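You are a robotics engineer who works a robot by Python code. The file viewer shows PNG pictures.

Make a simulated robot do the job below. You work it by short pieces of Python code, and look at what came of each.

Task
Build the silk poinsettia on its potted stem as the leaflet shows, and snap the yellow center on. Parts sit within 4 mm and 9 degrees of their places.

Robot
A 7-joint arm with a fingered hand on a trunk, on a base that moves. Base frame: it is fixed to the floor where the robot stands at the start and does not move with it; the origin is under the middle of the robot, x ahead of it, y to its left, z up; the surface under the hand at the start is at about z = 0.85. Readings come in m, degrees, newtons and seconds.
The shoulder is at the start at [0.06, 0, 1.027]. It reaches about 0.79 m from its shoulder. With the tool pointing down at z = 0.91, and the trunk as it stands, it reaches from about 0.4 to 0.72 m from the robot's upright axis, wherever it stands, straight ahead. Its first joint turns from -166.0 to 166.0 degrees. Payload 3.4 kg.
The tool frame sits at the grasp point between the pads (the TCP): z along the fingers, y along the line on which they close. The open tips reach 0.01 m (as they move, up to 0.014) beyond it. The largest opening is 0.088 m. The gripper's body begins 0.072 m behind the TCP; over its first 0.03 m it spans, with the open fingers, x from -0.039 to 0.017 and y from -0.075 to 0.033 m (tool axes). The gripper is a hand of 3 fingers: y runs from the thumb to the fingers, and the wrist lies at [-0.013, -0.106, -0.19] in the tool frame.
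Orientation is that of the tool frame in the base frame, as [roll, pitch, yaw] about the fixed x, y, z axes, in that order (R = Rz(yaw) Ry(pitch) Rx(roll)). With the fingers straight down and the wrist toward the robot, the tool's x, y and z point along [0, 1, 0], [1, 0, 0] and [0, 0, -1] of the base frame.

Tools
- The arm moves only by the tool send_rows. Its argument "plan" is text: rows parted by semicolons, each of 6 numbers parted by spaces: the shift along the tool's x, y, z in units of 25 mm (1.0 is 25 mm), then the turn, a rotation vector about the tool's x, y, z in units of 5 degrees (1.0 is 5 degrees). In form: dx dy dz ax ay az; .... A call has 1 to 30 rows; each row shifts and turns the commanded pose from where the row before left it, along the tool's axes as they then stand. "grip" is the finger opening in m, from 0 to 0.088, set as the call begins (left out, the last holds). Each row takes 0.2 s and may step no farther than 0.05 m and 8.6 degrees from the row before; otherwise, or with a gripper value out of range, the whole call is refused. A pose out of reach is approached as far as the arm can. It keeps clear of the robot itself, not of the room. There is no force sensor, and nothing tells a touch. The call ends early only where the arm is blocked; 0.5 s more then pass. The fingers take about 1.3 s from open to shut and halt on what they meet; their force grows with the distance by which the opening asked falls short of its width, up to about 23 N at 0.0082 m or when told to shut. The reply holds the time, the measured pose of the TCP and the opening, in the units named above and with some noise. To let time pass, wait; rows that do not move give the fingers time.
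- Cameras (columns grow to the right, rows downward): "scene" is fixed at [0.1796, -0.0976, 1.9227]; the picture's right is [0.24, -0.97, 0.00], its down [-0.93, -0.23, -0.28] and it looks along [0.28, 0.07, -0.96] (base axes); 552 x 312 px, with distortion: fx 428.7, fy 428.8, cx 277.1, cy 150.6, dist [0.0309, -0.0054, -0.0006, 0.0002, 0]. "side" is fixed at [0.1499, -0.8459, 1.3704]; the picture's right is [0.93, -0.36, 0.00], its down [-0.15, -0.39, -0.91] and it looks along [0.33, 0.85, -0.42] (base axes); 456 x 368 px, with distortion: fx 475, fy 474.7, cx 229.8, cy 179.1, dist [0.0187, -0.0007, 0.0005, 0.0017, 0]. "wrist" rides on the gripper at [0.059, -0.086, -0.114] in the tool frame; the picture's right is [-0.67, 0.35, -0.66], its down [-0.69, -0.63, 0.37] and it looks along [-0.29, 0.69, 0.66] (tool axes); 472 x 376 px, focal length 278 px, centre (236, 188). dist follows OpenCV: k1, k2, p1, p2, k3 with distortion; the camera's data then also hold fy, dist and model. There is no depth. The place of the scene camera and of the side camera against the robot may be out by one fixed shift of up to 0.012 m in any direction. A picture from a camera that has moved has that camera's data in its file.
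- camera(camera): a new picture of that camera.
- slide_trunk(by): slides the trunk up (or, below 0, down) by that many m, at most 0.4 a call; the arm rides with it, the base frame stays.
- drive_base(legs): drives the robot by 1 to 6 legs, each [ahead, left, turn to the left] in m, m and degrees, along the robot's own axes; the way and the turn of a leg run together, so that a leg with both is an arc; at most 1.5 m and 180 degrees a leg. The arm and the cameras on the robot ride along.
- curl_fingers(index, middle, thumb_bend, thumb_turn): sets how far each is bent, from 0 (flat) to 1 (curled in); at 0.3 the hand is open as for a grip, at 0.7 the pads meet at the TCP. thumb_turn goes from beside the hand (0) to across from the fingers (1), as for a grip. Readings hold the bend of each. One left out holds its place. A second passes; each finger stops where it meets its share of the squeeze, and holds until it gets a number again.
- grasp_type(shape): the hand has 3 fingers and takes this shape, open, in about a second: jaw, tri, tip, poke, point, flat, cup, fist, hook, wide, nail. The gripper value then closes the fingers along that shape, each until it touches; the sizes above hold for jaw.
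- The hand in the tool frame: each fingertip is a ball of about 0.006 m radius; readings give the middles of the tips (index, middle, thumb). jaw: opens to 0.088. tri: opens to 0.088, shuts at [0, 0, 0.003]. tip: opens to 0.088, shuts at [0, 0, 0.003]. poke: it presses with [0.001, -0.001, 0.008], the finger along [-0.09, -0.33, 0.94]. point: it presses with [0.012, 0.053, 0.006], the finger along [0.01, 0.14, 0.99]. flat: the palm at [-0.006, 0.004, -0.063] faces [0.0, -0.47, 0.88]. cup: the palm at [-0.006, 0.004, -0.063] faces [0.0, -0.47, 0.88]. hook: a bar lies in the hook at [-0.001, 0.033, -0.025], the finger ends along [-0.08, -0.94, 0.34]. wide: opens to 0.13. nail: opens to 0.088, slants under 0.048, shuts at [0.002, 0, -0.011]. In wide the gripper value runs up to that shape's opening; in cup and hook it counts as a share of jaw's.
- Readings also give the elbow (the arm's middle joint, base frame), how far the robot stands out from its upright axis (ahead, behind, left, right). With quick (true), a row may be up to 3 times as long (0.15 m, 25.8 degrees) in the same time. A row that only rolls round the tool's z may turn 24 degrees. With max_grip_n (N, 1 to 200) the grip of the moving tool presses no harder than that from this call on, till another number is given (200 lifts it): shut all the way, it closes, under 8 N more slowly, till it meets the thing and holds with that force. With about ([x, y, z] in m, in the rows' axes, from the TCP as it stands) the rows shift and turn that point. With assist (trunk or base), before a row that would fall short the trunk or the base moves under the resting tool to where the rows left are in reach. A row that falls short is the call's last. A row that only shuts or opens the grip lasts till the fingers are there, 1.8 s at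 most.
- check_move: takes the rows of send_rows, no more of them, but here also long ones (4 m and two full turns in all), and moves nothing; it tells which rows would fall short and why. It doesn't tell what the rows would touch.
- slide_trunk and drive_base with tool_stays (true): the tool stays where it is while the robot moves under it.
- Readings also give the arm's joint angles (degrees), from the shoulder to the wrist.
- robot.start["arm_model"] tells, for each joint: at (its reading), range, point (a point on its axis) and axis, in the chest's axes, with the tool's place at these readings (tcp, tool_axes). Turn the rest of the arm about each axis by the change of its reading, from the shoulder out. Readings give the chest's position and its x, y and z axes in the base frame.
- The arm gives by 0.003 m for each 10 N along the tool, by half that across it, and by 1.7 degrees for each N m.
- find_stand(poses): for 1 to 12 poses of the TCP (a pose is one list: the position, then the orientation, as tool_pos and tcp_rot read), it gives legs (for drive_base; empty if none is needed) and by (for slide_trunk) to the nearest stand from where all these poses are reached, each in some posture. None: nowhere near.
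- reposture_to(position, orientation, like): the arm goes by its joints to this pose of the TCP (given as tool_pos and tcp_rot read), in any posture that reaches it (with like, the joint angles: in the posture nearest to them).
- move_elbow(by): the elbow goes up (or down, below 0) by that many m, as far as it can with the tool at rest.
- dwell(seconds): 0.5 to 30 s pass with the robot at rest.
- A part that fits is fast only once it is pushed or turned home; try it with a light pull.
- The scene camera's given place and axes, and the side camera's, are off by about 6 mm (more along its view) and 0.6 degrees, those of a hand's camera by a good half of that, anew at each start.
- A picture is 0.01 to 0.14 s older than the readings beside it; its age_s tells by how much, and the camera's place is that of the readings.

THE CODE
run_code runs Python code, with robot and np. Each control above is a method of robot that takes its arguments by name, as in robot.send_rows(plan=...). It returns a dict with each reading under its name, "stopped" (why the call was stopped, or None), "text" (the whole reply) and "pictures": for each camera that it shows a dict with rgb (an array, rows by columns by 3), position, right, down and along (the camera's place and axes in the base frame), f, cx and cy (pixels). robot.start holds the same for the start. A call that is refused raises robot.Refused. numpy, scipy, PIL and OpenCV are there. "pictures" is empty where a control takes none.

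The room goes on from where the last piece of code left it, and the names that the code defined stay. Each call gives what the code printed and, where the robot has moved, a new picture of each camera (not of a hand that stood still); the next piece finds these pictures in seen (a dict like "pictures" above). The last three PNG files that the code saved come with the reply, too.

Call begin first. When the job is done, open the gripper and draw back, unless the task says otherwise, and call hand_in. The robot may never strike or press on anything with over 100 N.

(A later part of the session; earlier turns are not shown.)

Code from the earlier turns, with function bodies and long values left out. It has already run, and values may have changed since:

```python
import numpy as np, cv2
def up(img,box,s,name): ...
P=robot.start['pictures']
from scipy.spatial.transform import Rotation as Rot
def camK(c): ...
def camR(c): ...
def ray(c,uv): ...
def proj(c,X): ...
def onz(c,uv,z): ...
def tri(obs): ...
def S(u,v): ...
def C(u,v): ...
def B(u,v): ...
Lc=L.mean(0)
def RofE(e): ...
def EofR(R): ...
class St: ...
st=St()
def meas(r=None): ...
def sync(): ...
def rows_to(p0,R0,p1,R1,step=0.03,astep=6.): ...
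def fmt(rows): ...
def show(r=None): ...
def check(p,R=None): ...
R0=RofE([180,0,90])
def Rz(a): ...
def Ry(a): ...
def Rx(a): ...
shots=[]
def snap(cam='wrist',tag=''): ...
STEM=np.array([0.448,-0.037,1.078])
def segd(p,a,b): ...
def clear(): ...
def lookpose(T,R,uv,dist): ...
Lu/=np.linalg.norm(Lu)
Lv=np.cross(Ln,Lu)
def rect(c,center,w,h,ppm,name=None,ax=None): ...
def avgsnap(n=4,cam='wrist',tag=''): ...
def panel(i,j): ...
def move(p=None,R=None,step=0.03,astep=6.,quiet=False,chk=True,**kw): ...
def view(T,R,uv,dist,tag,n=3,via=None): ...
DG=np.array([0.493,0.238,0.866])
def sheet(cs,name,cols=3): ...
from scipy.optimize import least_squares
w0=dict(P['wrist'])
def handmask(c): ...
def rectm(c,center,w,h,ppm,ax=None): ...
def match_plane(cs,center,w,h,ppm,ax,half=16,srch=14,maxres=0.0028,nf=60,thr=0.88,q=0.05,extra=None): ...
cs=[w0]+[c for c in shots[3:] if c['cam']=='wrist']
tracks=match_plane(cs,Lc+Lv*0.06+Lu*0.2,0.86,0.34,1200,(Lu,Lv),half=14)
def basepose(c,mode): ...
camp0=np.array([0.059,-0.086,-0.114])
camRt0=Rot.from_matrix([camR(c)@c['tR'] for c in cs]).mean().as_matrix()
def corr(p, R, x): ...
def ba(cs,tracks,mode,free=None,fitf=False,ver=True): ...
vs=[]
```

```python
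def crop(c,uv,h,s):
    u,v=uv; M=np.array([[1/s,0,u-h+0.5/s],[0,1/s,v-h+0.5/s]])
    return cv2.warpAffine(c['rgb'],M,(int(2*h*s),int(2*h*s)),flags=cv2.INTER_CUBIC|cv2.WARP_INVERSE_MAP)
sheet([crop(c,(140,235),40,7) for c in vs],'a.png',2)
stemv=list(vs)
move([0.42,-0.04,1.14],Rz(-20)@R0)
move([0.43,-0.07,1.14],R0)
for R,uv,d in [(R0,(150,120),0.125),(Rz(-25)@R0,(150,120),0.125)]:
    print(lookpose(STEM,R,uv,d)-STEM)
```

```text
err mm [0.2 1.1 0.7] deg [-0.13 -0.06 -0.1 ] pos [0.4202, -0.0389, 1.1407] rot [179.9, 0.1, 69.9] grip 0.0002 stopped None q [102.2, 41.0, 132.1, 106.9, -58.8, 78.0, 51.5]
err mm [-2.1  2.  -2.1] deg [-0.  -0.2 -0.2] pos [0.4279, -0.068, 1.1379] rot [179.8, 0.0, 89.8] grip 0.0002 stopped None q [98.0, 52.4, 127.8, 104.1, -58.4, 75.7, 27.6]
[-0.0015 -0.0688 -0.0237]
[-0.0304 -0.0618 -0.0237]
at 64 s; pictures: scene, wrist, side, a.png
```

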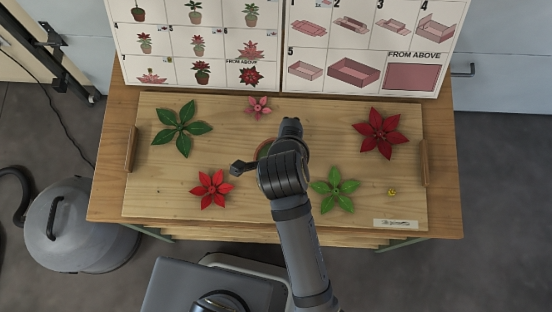

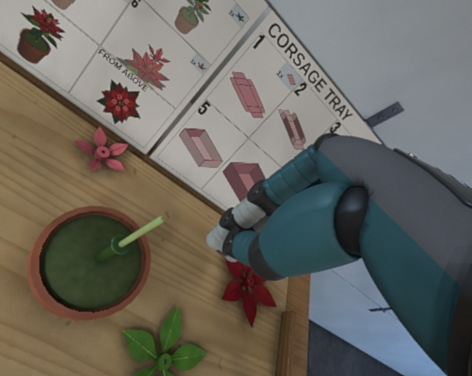

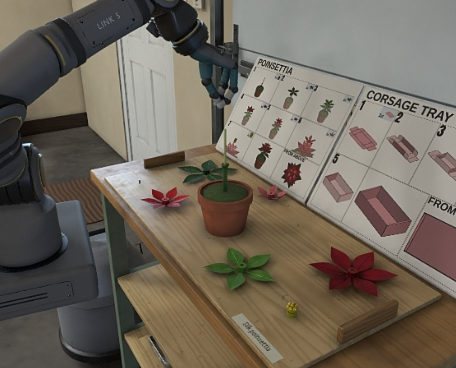

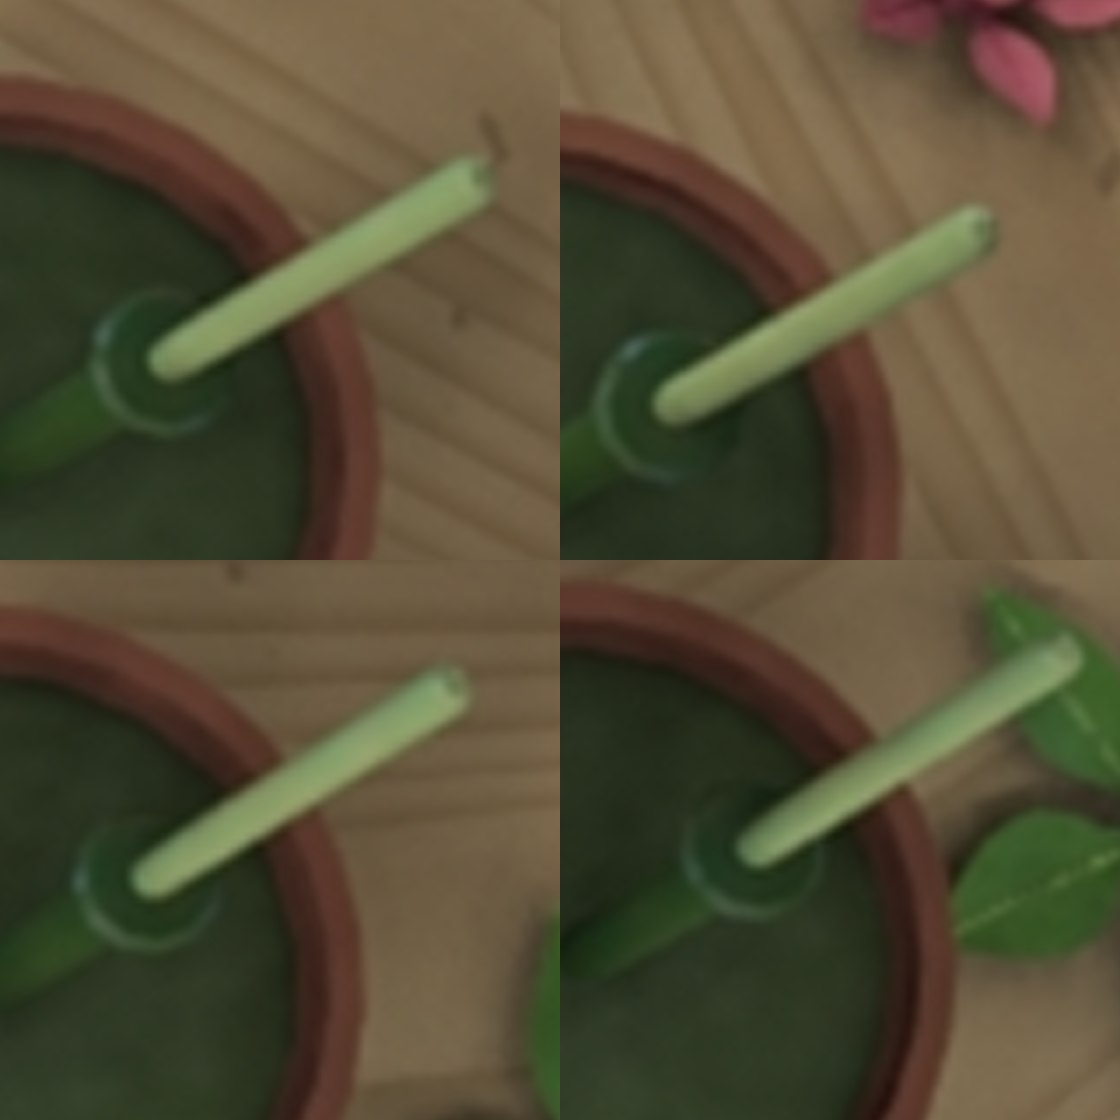

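```python
r=robot.move_elbow(by=0.1); st.last=r; print(r['text'][:200]); show(); clear()
move([0.446,-0.106,1.14],R0)
vs=[]
vs.append(view(STEM,R0,(150,120),0.125,'stem4'))
move([0.43,-0.2,1.10],R0)
LG=np.array([0.419,-0.196,0.873]);YC=np.array([0.447,-0.33,0.875]);DR=np.array([0.593,-0.277,0.872])
for T_,R,uv,d,tag in [(LG,R0,(125,200),0.24,'lg0'),(LG,Rz(40)@R0,(125,200),0.24,'lg1'),(YC,Rz(30)@R0,(150,215),0.21,'y0'),(DR,Rz(25)@R0,(125,200),0.23,'dr0'),(DR,Rz(-5)@R0,(125,200),0.25,'dr1')]:
    print(lookpose(T_,R,uv,d))
    try: vs.append(view(T_,R,uv,d,tag))
    except RuntimeError as e: print(e)
sheet(vs,'a.png',3)
```

```text
time_s: 65.8
tool_pos: [0.428, -0.068, 1.138]
tcp_rot: [179.8, 0.0, 89.7]
grip_width: 0.0002
shape: jaw
bend: [0.72, 0.72, 0.75, 1.0]
fingertips: [[0.0051, -0.002, 0.0022], [-0.0081, -0.0005, 0.0025],
pos [0.428, -0.068, 1.138] rot [179.8, 0.0, 89.7] grip 0.0002 stopped None q [146.1, 21.0, 141.5, 103.9, -10.7, 55.7, -3.5]
wrist [ 0.3213 -0.0804  1.3276] elbow [ 0.0129 -0.0554  1.2788] forearm-stem 0.283 hand-stem 0.135
err mm [-1.3  1.1 -2.5] deg [ 0.1 -0.1 -0.3] pos [0.4447, -0.1049, 1.1375] rot [179.9, -0.1, 89.7] grip 0.0002 stopped None q [135.3, 18.0, 125.9, 98.3, -8.2, 55.7, -10.1]
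stem4 [ 0.446  -0.1042  1.0548] [179.8, 0.0, 89.7] cam in tool [ 0.0578 -0.0837 -0.1127] q [135.6, 18.5, 122.8, 113.4, -8.8, 40.6, -11.3]
wrist [ 0.3393 -0.1166  1.2444] elbow [ 0.0352 -0.0661  1.2811] forearm-stem 0.214 hand-stem 0.082
err mm [-0.3  0.2 -3.3] deg [ 0.1 -0.2 -0.3] pos [0.4297, -0.1998, 1.0967] rot [179.8, -0.1, 89.7] grip 0.0002 stopped None q [125.9, 21.2, 103.0, 98.4, -5.0, 52.5, -26.2]
[ 0.386  -0.2437  0.9682]
lg0 [ 0.3852 -0.2415  0.9689] [179.8, 0.0, 89.7] cam in tool [ 0.0588 -0.0846 -0.113 ] q [126.4, 31.1, 90.7, 116.9, -11.4, 34.4, -35.7]
wrist [ 0.2785 -0.2539  1.1585] elbow [ 0.0106 -0.1276  1.25  ] forearm-stem 0.287 hand-stem 0.218
[ 0.4244 -0.2538  0.9682]
lg1 [ 0.4234 -0.2533  0.9657] [179.8, -0.1, 129.9] cam in tool [ 0.0576 -0.0846 -0.1122] q [98.7, 54.3, 79.8, 88.0, -19.9, 64.5, -66.1]
wrist [ 0.3501 -0.3319  1.1553] elbow [ 0.0589 -0.2178  1.1742] forearm-stem 0.320 hand-stem 0.222
[ 0.4441 -0.3657  0.9408]
y0 [ 0.4449 -0.3645  0.9396] [-179.8, -0.3, 119.7] cam in tool [ 0.0588 -0.0849 -0.1139] q [84.8, 64.4, 68.4, 58.2, -23.0, 71.4, -68.8]
wrist [ 0.3603 -0.4288  1.1299] elbow [ 0.1144 -0.2335  1.1253] forearm-stem 0.365 hand-stem 0.335
[ 0.5879 -0.3325  0.9585]
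would fall short: row 4, 5 (row 4: the arm is stretched; short by 0.01 m and 0.0 degrees; no clear posture reaches the last pose from here; it does with the base 0.1 m ahead and 0.0 to the left; it does with the tool turned by [-10.0, -28.0, 0.0] degrees about the base axes; with assist the robot looks for a place from which the rows are in reach)
fingertips at the last pose, as now bent (base frame): [[0.583, -0.328, 0.955], [0.59, -0.339, 0.955], [0.588, -0.332, 0.957]]
[ 0.5511 -0.3208  0.9759]
dr1 [ 0.5495 -0.3221  0.9744] [179.9, -0.2, 84.6] cam in tool [ 0.06   -0.0853 -0.1123] q [70.4, 51.0, 56.6, 64.9, -28.1, 47.6, -21.1]
wrist [ 0.4424 -0.3257  1.1642] elbow [ 0.16   -0.1924  1.1758] forearm-stem 0.279 hand-stem 0.292
at 79 s; pictures: scene, wrist, side, a.png
```

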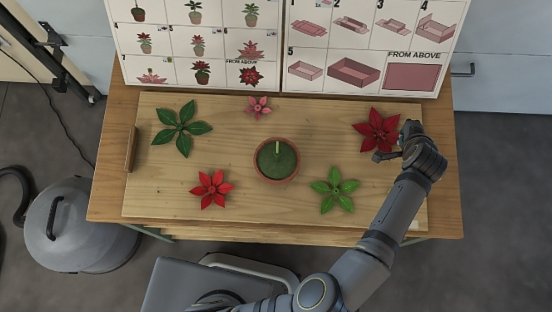

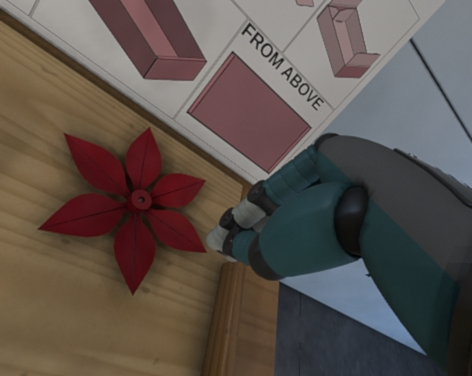

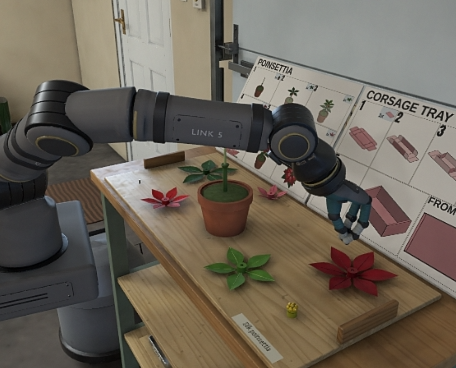

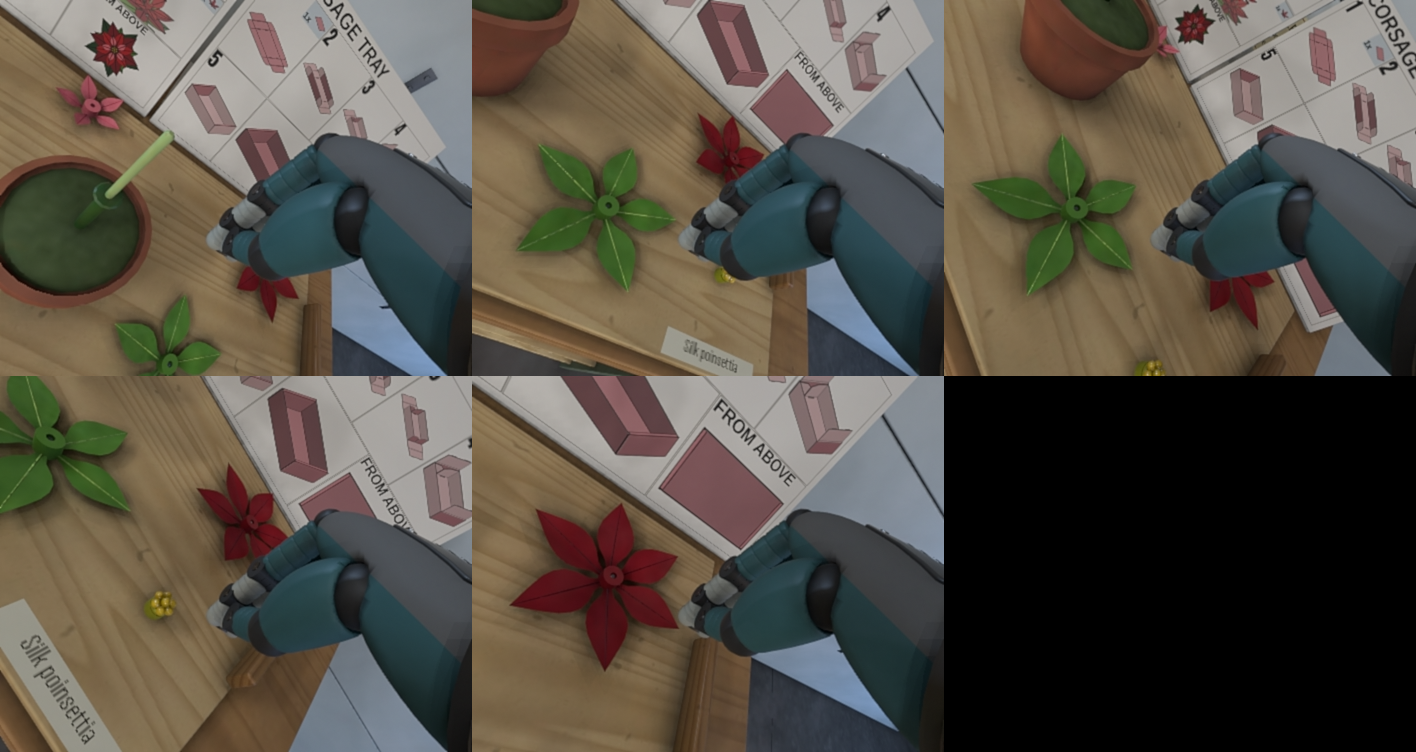

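```python
vs=[]
for T_,R,uv,d,tag in [(DR,Rz(-45)@R0,(130,190),0.21,'dr2'),(DR,Rz(-20)@Ry(-15)@R0,(140,130),0.21,'dr3'),(YC,Rz(-20)@R0,(150,150),0.19,'y1')]:
    print(lookpose(T_,R,uv,d))
    try: vs.append(view(T_,R,uv,d,tag))
    except RuntimeError as e: print(e)
move([0.42,-0.3,1.14],R0); clear()
move([0.42,0.12,1.14],R0); clear()
RD=np.array([0.353,0.108,0.872])
for T_,R,uv,d,tag in [(RD,Rz(-30)@Ry(15)@R0,(150,270),0.24,'r0'),(RD,Rz(-75)@Ry(0)@R0,(130,250),0.24,'r1')]:
    p=lookpose(T_,R,uv,d); print(p); check(p,R)
sheet(vs,'a.png',3)
```

```text
[ 0.5392 -0.2959  0.9374]
dr2 [ 0.5381 -0.2972  0.9354] [179.7, 0.1, 44.9] cam in tool [ 0.0605 -0.0846 -0.1151] q [48.4, 32.9, 24.6, 85.4, -41.3, 33.0, 42.4]
wrist [ 0.4536 -0.2304  1.1249] elbow [ 0.1811 -0.1153  1.23  ] forearm-stem 0.190 hand-stem 0.199
[ 0.5085 -0.3268  0.901 ]
dr3 [ 0.5061 -0.3257  0.9006] [165.2, -0.2, 69.9] cam in tool [ 0.0598 -0.0845 -0.1122] q [81.6, 39.5, 47.7, 101.6, -44.4, 3.1, 9.9]
wrist [ 0.3596 -0.2865  1.0572] elbow [ 0.1112 -0.1778  1.215 ] forearm-stem 0.264 hand-stem 0.265
[ 0.3919 -0.375   0.9077]
y1 [ 0.3908 -0.3744  0.9067] [180.0, -0.1, 69.8] cam in tool [ 0.0594 -0.0852 -0.1137] q [107.5, 47.6, 68.4, 99.6, -42.0, 30.8, -8.9]
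wrist [ 0.2867 -0.3503  1.0967] elbow [ 0.0293 -0.2022  1.191 ] forearm-stem 0.353 hand-stem 0.346
err mm [ 0.6  3.3 -0.8] deg [ 0.2 -0.   0. ] pos [0.4206, -0.2967, 1.1392] rot [180.0, -0.2, 90.0] grip 0.0002 stopped None q [103.4, 41.1, 92.9, 72.3, -28.2, 71.0, -23.7]
wrist [ 0.3146 -0.3104  1.3292] elbow [ 0.0542 -0.172   1.2238] forearm-stem 0.383 hand-stem 0.292
err mm [2.2 0.4 0.9] deg [ 0.2 -0.  -0.1] pos [0.4222, 0.1204, 1.1409] rot [180.0, -0.2, 89.9] grip 0.0002 stopped None q [94.7, 23.8, 134.2, 102.6, -42.1, 66.6, 45.3]
wrist [0.3162 0.1069 1.3309] elbow [ 0.0775 -0.0865  1.2748] forearm-stem 0.318 hand-stem 0.207
[0.3741 0.1    0.9701]
every row is in reach
fingertips at the last pose, as now bent (base frame): [[0.375, 0.107, 0.968], [0.37, 0.095, 0.967], [0.375, 0.1, 0.969]]
[0.3334 0.1109 0.976 ]
every row is in reach
fingertips at the last pose, as now bent (base frame): [[0.338, 0.116, 0.973], [0.326, 0.111, 0.973], [0.333, 0.111, 0.975]]
at 92 s; pictures: scene, wrist, side, a.png
```

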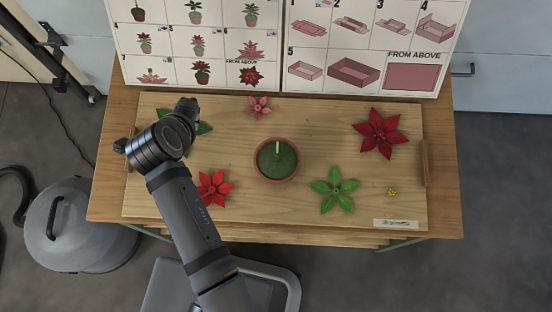

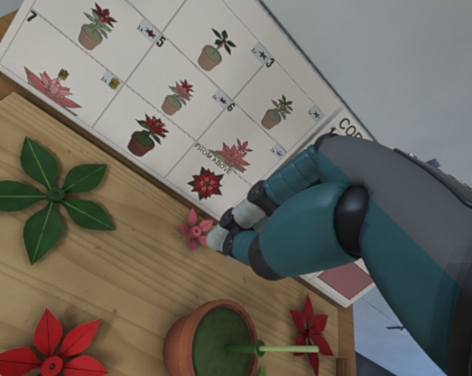

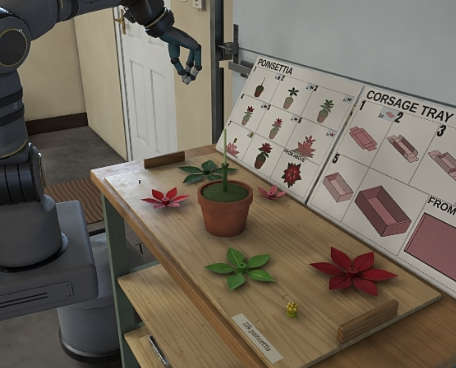

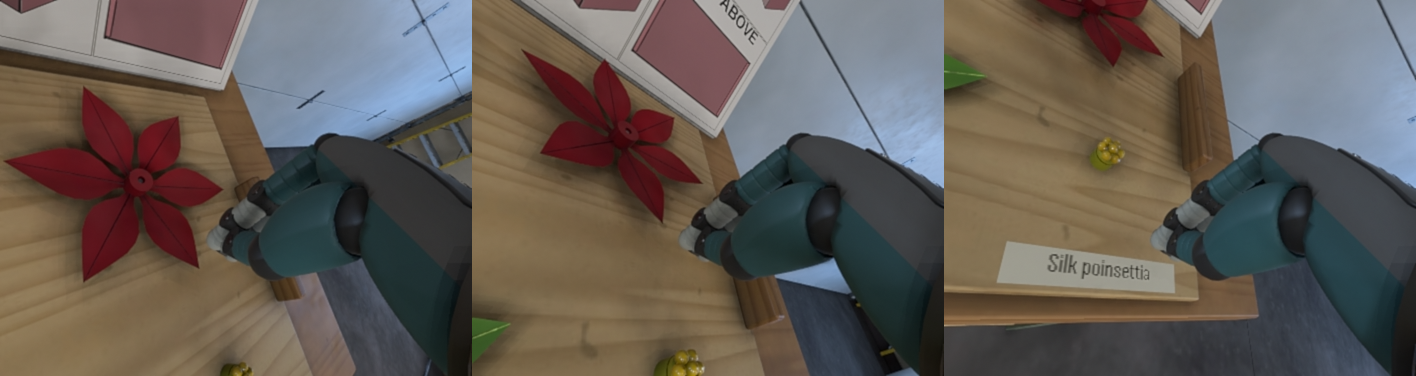

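```python
vs=[]
for T_,R,uv,d,tag in [(RD,Rz(-20)@Ry(15)@R0,(150,270),0.24,'r0'),(RD,Rz(-55)@Ry(0)@R0,(130,230),0.21,'r1'),(RD,Rz(-10)@Ry(10)@R0,(130,220),0.2,'r2')]:
    print(lookpose(T_,R,uv,d))
    try: vs.append(view(T_,R,uv,d,tag))
    except RuntimeError as e: print(e)
sheet(vs,'a.png',3)
move([0.42,0.17,1.0],R0)
```

```text
[0.3751 0.1037 0.9701]
r0 [0.3755 0.1061 0.9673] [-165.2, 0.0, 69.6] cam in tool [ 0.0572 -0.0851 -0.1139] q [93.6, 18.6, 123.8, 126.6, -40.2, 55.5, 70.9]
wrist [0.3204 0.1127 1.1781] elbow [ 0.0841 -0.0668  1.2794] forearm-stem 0.221 hand-stem 0.154
[0.323  0.0944 0.9459]
r1 [0.321  0.0962 0.9448] [179.9, 0.2, 34.9] cam in tool [ 0.0616 -0.0845 -0.1149] q [81.8, 16.6, 128.5, 135.9, -51.1, 74.7, 127.4]
wrist [0.25   0.1763 1.1347] elbow [ 0.0916 -0.0522  1.2854] forearm-stem 0.295 hand-stem 0.195
[0.3511 0.0696 0.9354]
r2 [0.3509 0.072  0.9341] [-170.0, 0.1, 79.8] cam in tool [ 0.0579 -0.0839 -0.1135] q [87.0, 44.3, 118.7, 141.6, -69.3, 61.7, 79.4]
wrist [0.2784 0.0722 1.1396] elbow [ 0.0979 -0.1661  1.2229] forearm-stem 0.211 hand-stem 0.155
err mm [ 2.2  3.9 -1.1] deg [-0.2  0.2 -0.2] pos [0.4222, 0.1739, 0.9989] rot [-179.8, 0.2, 89.8] grip 0.0002 stopped None q [62.7, 29.4, 108.4, 120.7, -66.9, 56.8, 75.3]
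at 102 s; pictures: scene, wrist, side, a.png
```

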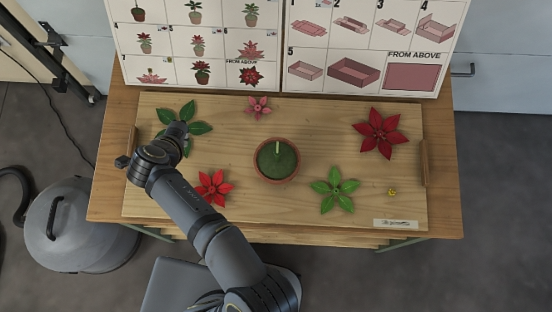

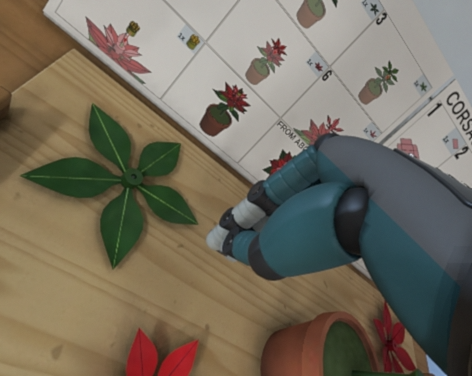

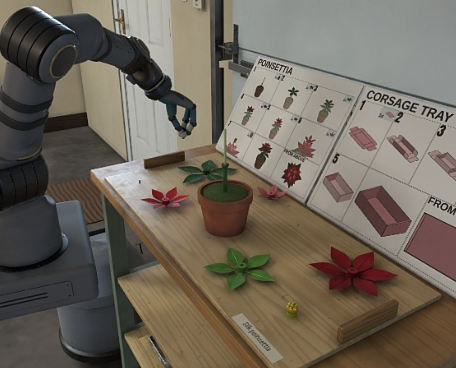

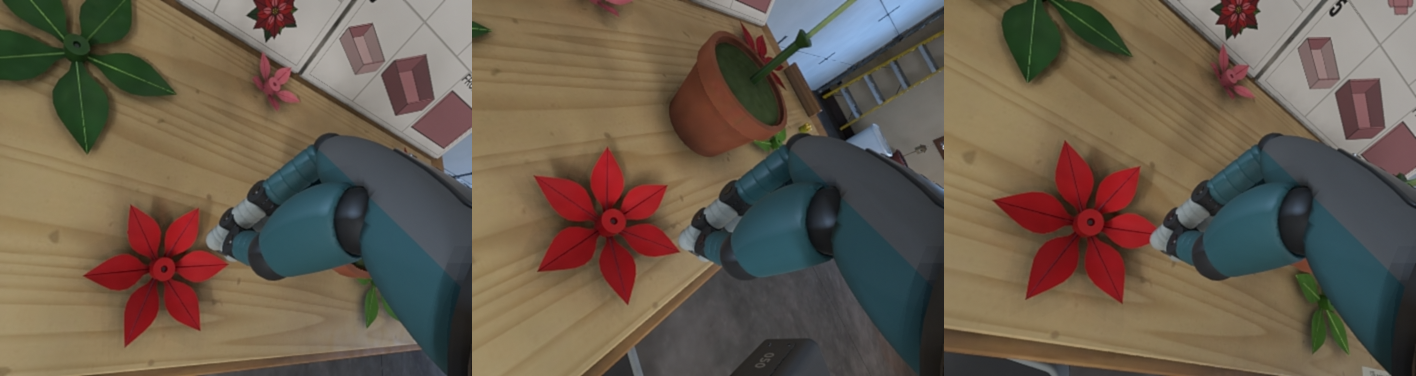

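```python
import time
t0=time.time()
cs=[w0]+[c for c in shots[3:] if c['cam']=='wrist']
def setpose(c,p,R):
    if 'p_raw' not in c: c['p_raw']=np.array(c['position']); c['R_raw']=camR(c)
    c['position']=np.array(p);c['right'],c['down'],c['along']=R[0].copy(),R[1].copy(),R[2].copy()
def basepose(c,mode):
    pp=(c.get('p_raw',c['position']),c['R_raw'] if 'R_raw' in c else camR(c))
    tt=(c['tp']+c['tR']@camp0, camRt0@c['tR'].T)
    if mode=='pic': return pp
    if mode=='tool': return tt
    return (pp[0]+tt[0])/2, Rot.from_matrix([pp[1],tt[1]]).mean().as_matrix()
tracks=match_plane(cs,Lc+Lv*0.06+Lu*0.2,0.88,0.34,1200,(Lu,Lv),half=14)
print(len(tracks),np.bincount([j for t in tracks for j,_ in t[1]],minlength=len(cs)))
for mode in ['pic','tool','avg']: x,X,e,(Pp,Rr)=ba(cs,tracks,mode)
x,X,e,(Pp,Rr)=ba(cs,tracks,'avg',free=(1.0,0.15))
for c,p,R in zip(cs,Pp,Rr): setpose(c,p,R)
Xm=X.mean(0); n=np.linalg.svd(X-Xm)[2][2]; n*=-np.sign(n[0]); d=(X-Xm)@n; g=np.abs(d)<0.002; Xm=X[g].mean(0); n=np.linalg.svd(X[g]-Xm)[2][2]; n*=-np.sign(n[0]); d=(X-Xm)@n
print(Xm,n,np.percentile(d*1000,[5,25,50,75,95]),(Lc-Xm)@n)
ex,ey=np.array([0,-1.,0]),np.array([1.,0,0])
ims=[rect(c,[0.47,-0.03,0.852],0.85,0.45,800,ax=(ex,ey)) for c in cs if c['tag'] in('dg2','stem0','lg0','r0','dg4','stem2')]
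sheet(ims,'a.png',2); print(time.time()-t0)
```

```text
188 [101  60  69  35  54  70  73  43  50  52  12  32  56  42  53  84 111  51  16  73  29  49  31  16   2   3   0  24   0  25]
pic None x [ 1.7092  2.0025  1.7604 -0.2395 -0.1806 -0.1111 -0.0001] med px 0.46323574190366923 rms 0.5028798041374568
tool None x [-2.419   0.7112  1.1365 -0.1974 -0.3366 -0.0774  0.0001] med px 0.43059174759054886 rms 0.43405566603776036
avg None x [-0.4072  1.207   1.4851 -0.2112 -0.265  -0.0927  0.    ] med px 0.3543905774002554 rms 0.34650529911659605
avg (1.0, 0.15) x [-0.3276  1.1269  0.9053 -0.2427 -0.2365 -0.0697  0.    ] med px 0.06483556491523601 rms 0.07551823119350275
[0.7239 0.03   0.967 ] [-0.852  -0.1564  0.4995] [-0.2093 -0.0797 -0.0159  0.0627  0.2564] -0.001106896017540329
23.786805391311646
at 102 s; pictures: a.png
```

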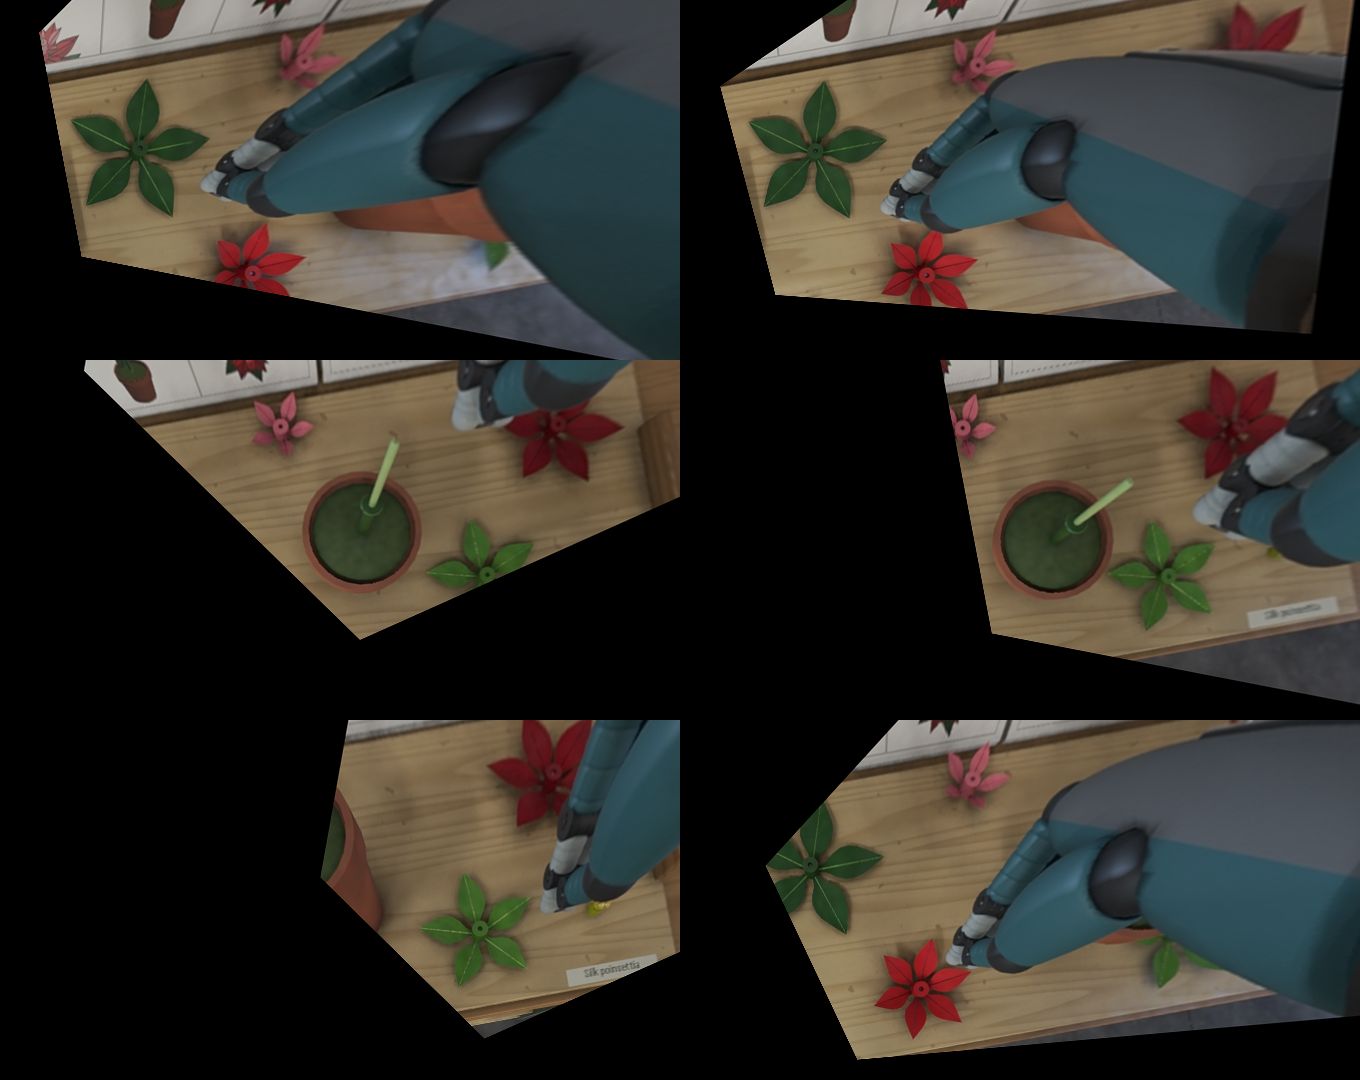

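```python
t0=time.time()
Lc=Lc-((Lc-Xm)@n)*n; Ln=n; Lu=np.cross([0,0,1],Ln);Lu/=np.linalg.norm(Lu); Lv=np.cross(Ln,Lu)
Bx=np.array([Lu[0],Lu[1],0]); By=np.cross([0,0,1],Bx)   # board right, board away
print('board yaw',np.degrees(np.arctan2(By[1],By[0])))
def woodmask(c):
    f=cv2.GaussianBlur(c['rgb'].astype('f4'),(0,0),0.8); R_,G_,B_=f[...,0]+1,f[...,1],f[...,2]
    m=((G_/R_>0.69)&(G_/R_<0.93)&(B_/R_>0.33)&(B_/R_<0.72)&(R_>55)).astype('u1')*255
    m=cv2.morphologyEx(m,cv2.MORPH_CLOSE,np.ones((3,3),'u1'))
    return cv2.erode(m,np.ones((5,5),'u1'))&handmask(c)
def rectm(c,center,w,h,ppm,ax=None):
    u,v=ax if ax is not None else (Lu,Lv); n=np.cross(u,v)
    im=rect(c,center,w,h,ppm,ax=ax); d=dict(c); d['rgb']=woodmask(c) if n[2]>0.99 else handmask(c)
    if 'xmask' in c: d['rgb']=d['rgb']&c['xmask']
    m=rect(d,center,w,h,ppm,ax=ax)>250
    H,W=m.shape; gx,gy=np.meshgrid((np.arange(W)-W/2+.5)/ppm,-(np.arange(H)-H/2+.5)/ppm)
    X=np.array(center)+gx[...,None]*u+gy[...,None]*v; D=X-c['position']; dist=np.linalg.norm(D,axis=2)
    z=D@c['along']
    res=dist/c['f']*(z/dist)/np.abs(D@n/dist)
    return cv2.cvtColor(im,cv2.COLOR_RGB2GRAY).astype('f4'),m&(z>0.02),res
def hp(g,m,s1=1.0,s2=6):
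    m=m.astype('f4'); l=np.log(g+5)
    a=cv2.GaussianBlur(l*m,(0,0),s1)/(cv2.GaussianBlur(m,(0,0),s1)+1e-6); b=cv2.GaussianBlur(l*m,(0,0),s2)/(cv2.GaussianBlur(m,(0,0),s2)+1e-6)
    return (a-b)*m
by={c['tag']:c for c in cs}
for z in np.arange(0.848,0.862,0.001):
    s=[]
    for a,b in [('dg2','dg6'),('dg3','dg4'),('lg0','lg1'),('stem0','r0'),('dg1','r0')]:
        g1,m1,r1=rectm(by[a],[0.48,0,z],0.74,0.3,1000,(Bx,By));g2,m2,r2=rectm(by[b],[0.48,0,z],0.74,0.3,1000,(Bx,By)); m=m1&m2
        h1,h2=hp(g1,m,1,4),hp(g2,m,1,4); s.append((h1*h2).sum()/np.sqrt((h1**2).sum()*(h2**2).sum()))
    print(round(z,3),np.round(s,2))
```

```text
board yaw 10.402195348354539
0.848 [0.3  0.45 0.86 0.24 0.13]
0.849 [0.35 0.5  0.87 0.29 0.2 ]
0.85 [0.41 0.56 0.88 0.35 0.29]
0.851 [0.48 0.61 0.89 0.4  0.37]
0.852 [0.55 0.67 0.9  0.46 0.44]
0.853 [0.62 0.73 0.91 0.53 0.52]
0.854 [0.7  0.78 0.92 0.59 0.6 ]
0.855 [0.77 0.83 0.93 0.66 0.68]
0.856 [0.83 0.87 0.93 0.74 0.75]
0.857 [0.88 0.91 0.93 0.81 0.82]
0.858 [0.91 0.93 0.94 0.87 0.88]
0.859 [0.93 0.94 0.93 0.91 0.92]
0.86 [0.93 0.94 0.93 0.94 0.95]
0.861 [0.9  0.92 0.92 0.95 0.97]
0.862 [0.86 0.89 0.92 0.93 0.97]
at 102 s; pictures: none, as the robot has not moved
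```

```python
t0=time.time()
ZB=0.860
def match_plane(cs,center,w,h,ppm,ax,half=14,srch=5,maxres=0.0028,nf=60,thr=0.88,q=0.05,curv=0.004):
    u,v=ax; Rs=[rectm(c,center,w,h,ppm,ax) for c in cs]; H,W=Rs[0][0].shape
    def toX(x,y): return np.array(center)+(x-W/2+.5)/ppm*u-(y-H/2+.5)/ppm*v
    ok=[cv2.erode((m&(r<maxres)).astype('u1'),np.ones((2*half+3,2*half+3),'u1'),borderValue=0) for g,m,r in Rs]
    G=[hp(g,m,1.2,6) for g,m,r in Rs]
    tracks=[];used=np.ones((H,W),'u1'); b=half+srch+2; used[:b]=0;used[-b:]=0;used[:,:b]=0;used[:,-b:]=0
    order=np.argsort([np.percentile(r[o>0],30) if o.sum()>100 else 1 for (g,m,r),o in zip(Rs,ok)])
    for i in order:
        pts=cv2.goodFeaturesToTrack(G[i],nf,q,half*1.3,mask=ok[i]&used,blockSize=half)
        if pts is None: continue
        for x,y in pts[:,0].astype(int):
            t=G[i][y-half:y+half+1,x-half:x+half+1]; tr=[(i,proj(cs[i],toX(x,y)))]
            for j in range(len(cs)):
                if j==i or not ok[j][y,x]: continue
                s=cv2.matchTemplate(G[j][y-half-srch:y+half+srch+1,x-half-srch:x+half+srch+1],t,cv2.TM_CCOEFF_NORMED)
                dd=peak(s,thr,curv)
                if dd is None: continue
                tr.append((j,proj(cs[j],toX(x+dd[0]-srch,y+dd[1]-srch))))
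            if len(tr)>=3: tracks.append((toX(x,y),tr)); cv2.circle(used,(int(x),int(y)),half,0,-1)
    return tracks
def peak(s,thr,curv):
    yy,xx=np.unravel_index(s.argmax(),s.shape)
    if s.max()<thr or not(0<yy<s.shape[0]-1 and 0<xx<s.shape[1]-1): return None
    g=np.array([s[yy,xx+1]-s[yy,xx-1],s[yy+1,xx]-s[yy-1,xx]])/2
    hxy=(s[yy+1,xx+1]-s[yy+1,xx-1]-s[yy-1,xx+1]+s[yy-1,xx-1])/4
    Hh=np.array([[s[yy,xx+1]+s[yy,xx-1]-2*s[yy,xx],hxy],[hxy,s[yy+1,xx]+s[yy-1,xx]-2*s[yy,xx]]])
    if np.linalg.eigvalsh(Hh).max()>-curv: return None
    return np.array([xx,yy])-np.linalg.solve(Hh,g)
BC=np.array([0.475,-0.025,ZB]); LC=Lc+Lv*0.06+Lu*0.2
tB=match_plane(cs,BC,0.72,0.29,1200,(Bx,By),half=11,thr=0.85,q=0.03,curv=0.008,maxres=0.0022,nf=80)
tL=match_plane(cs,LC,0.88,0.34,1200,(Lu,Lv),half=14,nf=80,q=0.02)
print(len(tB),np.bincount([j for t in tB for j,_ in t[1]],minlength=len(cs)),len(tL))
x,X,e,(Pp,Rr)=ba(cs,tB+tL,'avg',free=(0.8,0.12))
xhe=x[:6].copy()
print(np.round(x[8:].reshape(-1,6),2).std(0))
for c,p,R in zip(cs,Pp,Rr): setpose(c,p,R)
XB=X[:len(tB)]; A=np.c_[np.ones(len(XB)),XB[:,:2]-BC[:2]]; 
co=least_squares(lambda a:(A@a-XB[:,2])*5000,[0.86,0,0],loss='soft_l1').x; print(co,np.percentile((A@co-XB[:,2])*1000,[5,25,50,75,95]))
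print(time.time()-t0)
```

```text
110 [ 8 20  8  2  0  0  0  2 13 17 23 29 14 17 19 29 37 15 14 34 23 25 18 17 15 17 18 35 11 34] 184
avg (0.8, 0.12) x [-0.3877  0.4601  1.0672 -0.1903 -0.2362 -0.0813  0.    ] med px 0.08782811070948911 rms 0.14039034363323458
[0.4719 0.3436 0.523  0.0633 0.0534 0.0517]
[ 0.8596 -0.0012 -0.0004] [-1.2302 -0.2845  0.0459  0.209   0.6029]
32.488014459609985
at 102 s; pictures: none, as the robot has not moved
```

```python
PK=np.array([0.59,0.05,0.875])
init={'dg':DG,'lg':LG,'dr':DR,'r':RD,'pk':PK,'y':YC}
pv={'dg':['dg1','dg2','dg3','dg4','dg5','dg6','dg7'],'lg':['lg0','lg1','y0','stem2','start'],'dr':['dr1','dr2','dr3','y0','stem3'],'r':['r0','r1','r2','dg4'],'pk':['leaf2','leaf3','stem4','stem0','r0','dg3'],'y':['y0','y1','dr3','start']}
def bright(im,g=0.7): return (255*(im/255.)**g).astype('u1')
def gridcrop(c,uv,h,s,g=0.75):
    uv=np.round(uv); im=bright(crop(c,uv,h,s),g).copy()
    cv2.putText(im,'%s o=(%d,%d) s%d'%(c['tag'],uv[0]-h,uv[1]-h,s),(3,14),0,0.5,(255,255,255),1)
    return im
ims=[]
for k,vv in [('dg',['dg1','dg3','dg7','dg5']),('lg',['lg0','lg1','y0','stem2']),('dr',['dr1','dr2','dr3','y0'])]:
    for t in vv: ims.append(gridcrop(by[t],proj(by[t],init[k]),30,6))
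sheet(ims,'a.png',4)
ims=[]
for k,vv in [('r',['r0','r1','r2','dg4']),('pk',['leaf2','leaf3','stem4','r0']),('y',['y0','y1','dr3','start'])]:
    for t in vv: ims.append(gridcrop(by[t],proj(by[t],init[k]),30,6))
sheet(ims,'b.png',4)
```

```text
at 102 s; pictures: a.png, b.png
```

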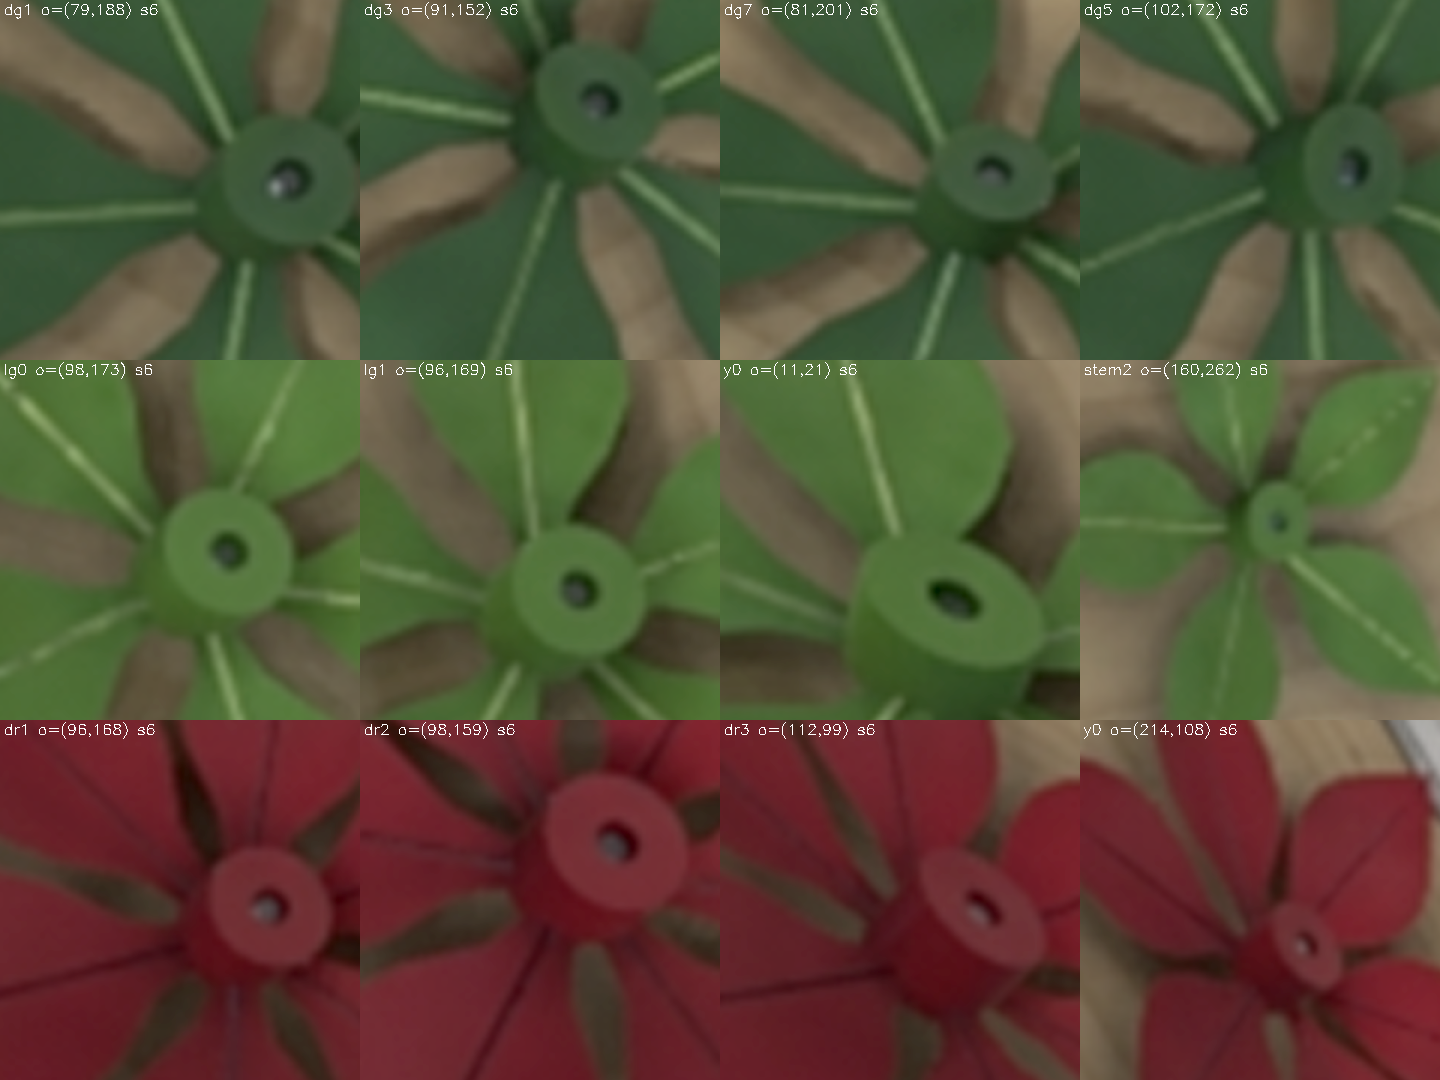

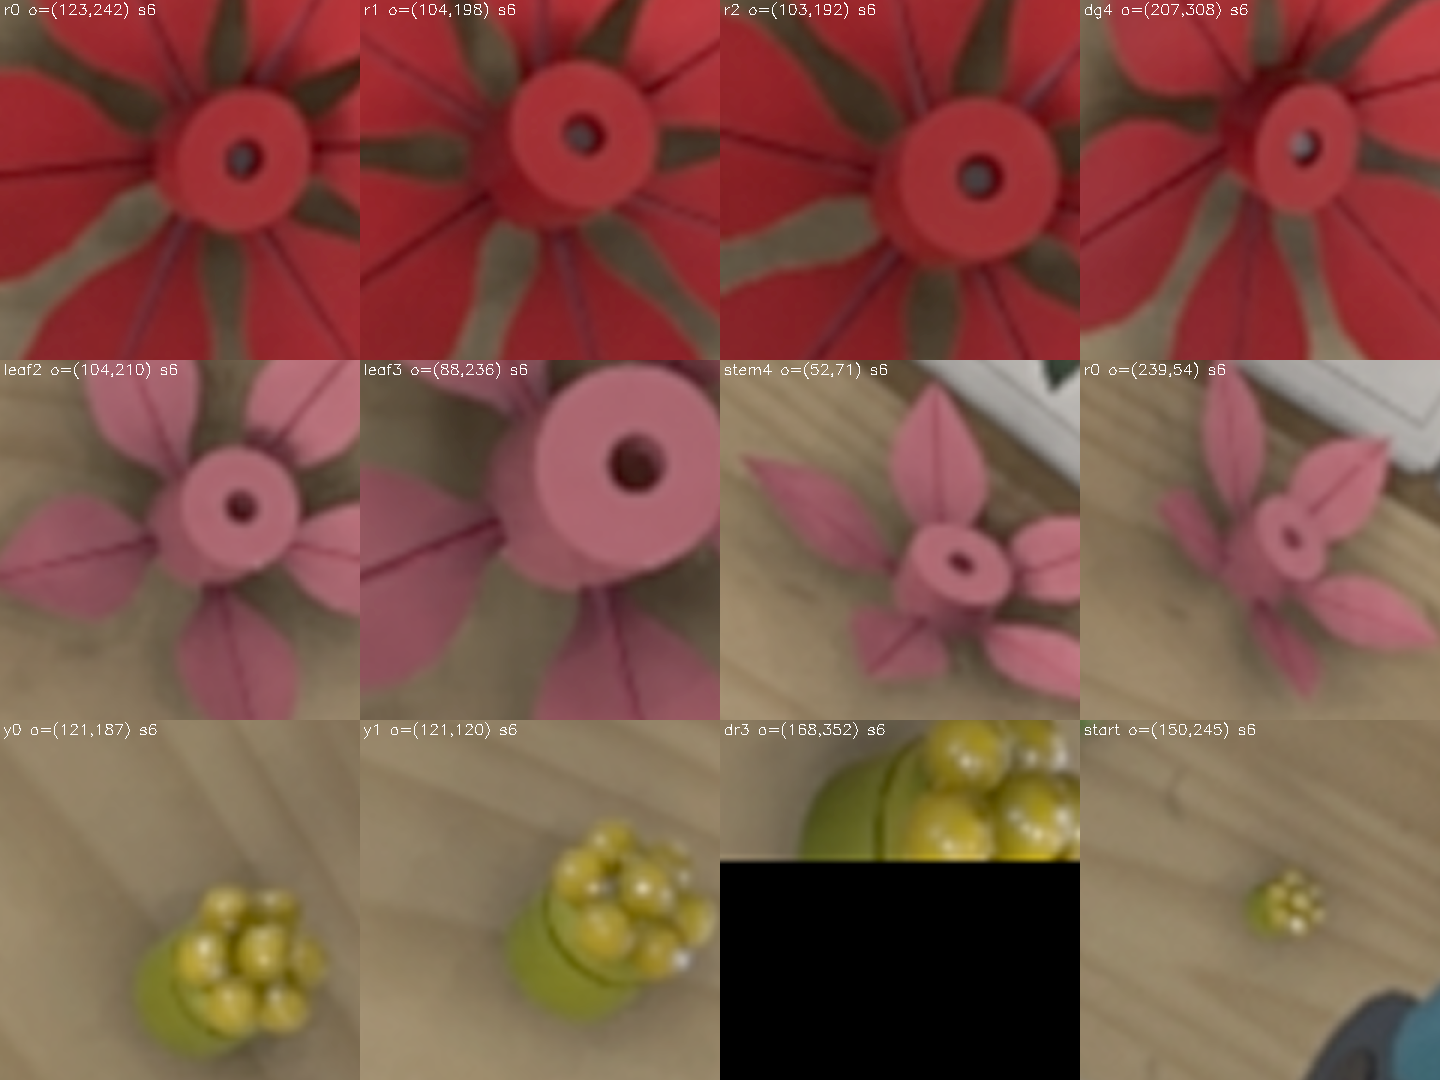

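```python
def G(t,o,xy,cell,s=6,W=360):
    return (by[t],(o[0]+(xy[0]-cell[0]*W+.5)/s,o[1]+(xy[1]-cell[1]*W+.5)/s))
hole={}
ob={'dg':[G('dg1',(79,188),(289,179),(0,0)),G('dg3',(91,152),(599,101),(1,0)),G('dg7',(81,201),(994,171),(2,0)),G('dg5',(102,172),(1352,167),(3,0))],
'lg':[G('lg0',(98,173),(228,552),(0,1)),G('lg1',(96,169),(579,590),(1,1)),G('y0',(11,21),(955,599),(2,1)),G('stem2',(160,262),(1279,521),(3,1))],
'dr':[G('dr1',(96,168),(270,907),(0,2)),G('dr2',(98,159),(617,843),(1,2)),G('dr3',(112,99),(982,909),(2,2)),G('y0',(214,108),(1306,944),(3,2))],
'r':[G('r0',(123,242),(244,160),(0,0)),G('r1',(104,198),(584,134),(1,0)),G('r2',(103,192),(980,177),(2,0)),G('dg4',(207,308),(1305,147),(3,0))],
'pk':[G('leaf2',(104,210),(241,506),(0,1)),G('leaf3',(88,236),(636,464),(1,1)),G('stem4',(52,71),(961,563),(2,1)),G('r0',(239,54),(1292,538),(3,1))],
'y':[G('y0',(121,187),(263,952),(0,2)),G('y1',(121,120),(647,887),(1,2)),G('dr3',(168,352),(1034,812),(2,2))]}
for k,o in ob.items():
    hole[k],e=tri(o); print(k,hole[k],e)
ims=[]
for k,t in [('dg','dg4'),('lg','lg0'),('dr','dr2'),('r','r2'),('pk','leaf3'),('dg','dg3')]:
    ims.append(rect(by[t],np.r_[hole[k][:2],0.87],0.2,0.2,2400,ax=(ex,ey)))
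sheet(ims,'a.png',3)
```

```text
dg [0.4999 0.2284 0.872 ] [0.2, 0.2, 0.1, 0.2]
lg [ 0.4228 -0.2027  0.8723] [0.3, 0.1, 0.1, 0.2]
dr [ 0.6009 -0.2872  0.8723] [0.1, 0.1, 0.1, 0.1]
r [0.3573 0.1005 0.8722] [0.1, 0.2, 0.2, 0.0]
pk [0.5983 0.0417 0.8725] [0.0, 0.1, 0.1, 0.1]
y [ 0.4522 -0.3395  0.8793] [0.4, 0.3, 0.5]
at 102 s; pictures: a.png
```

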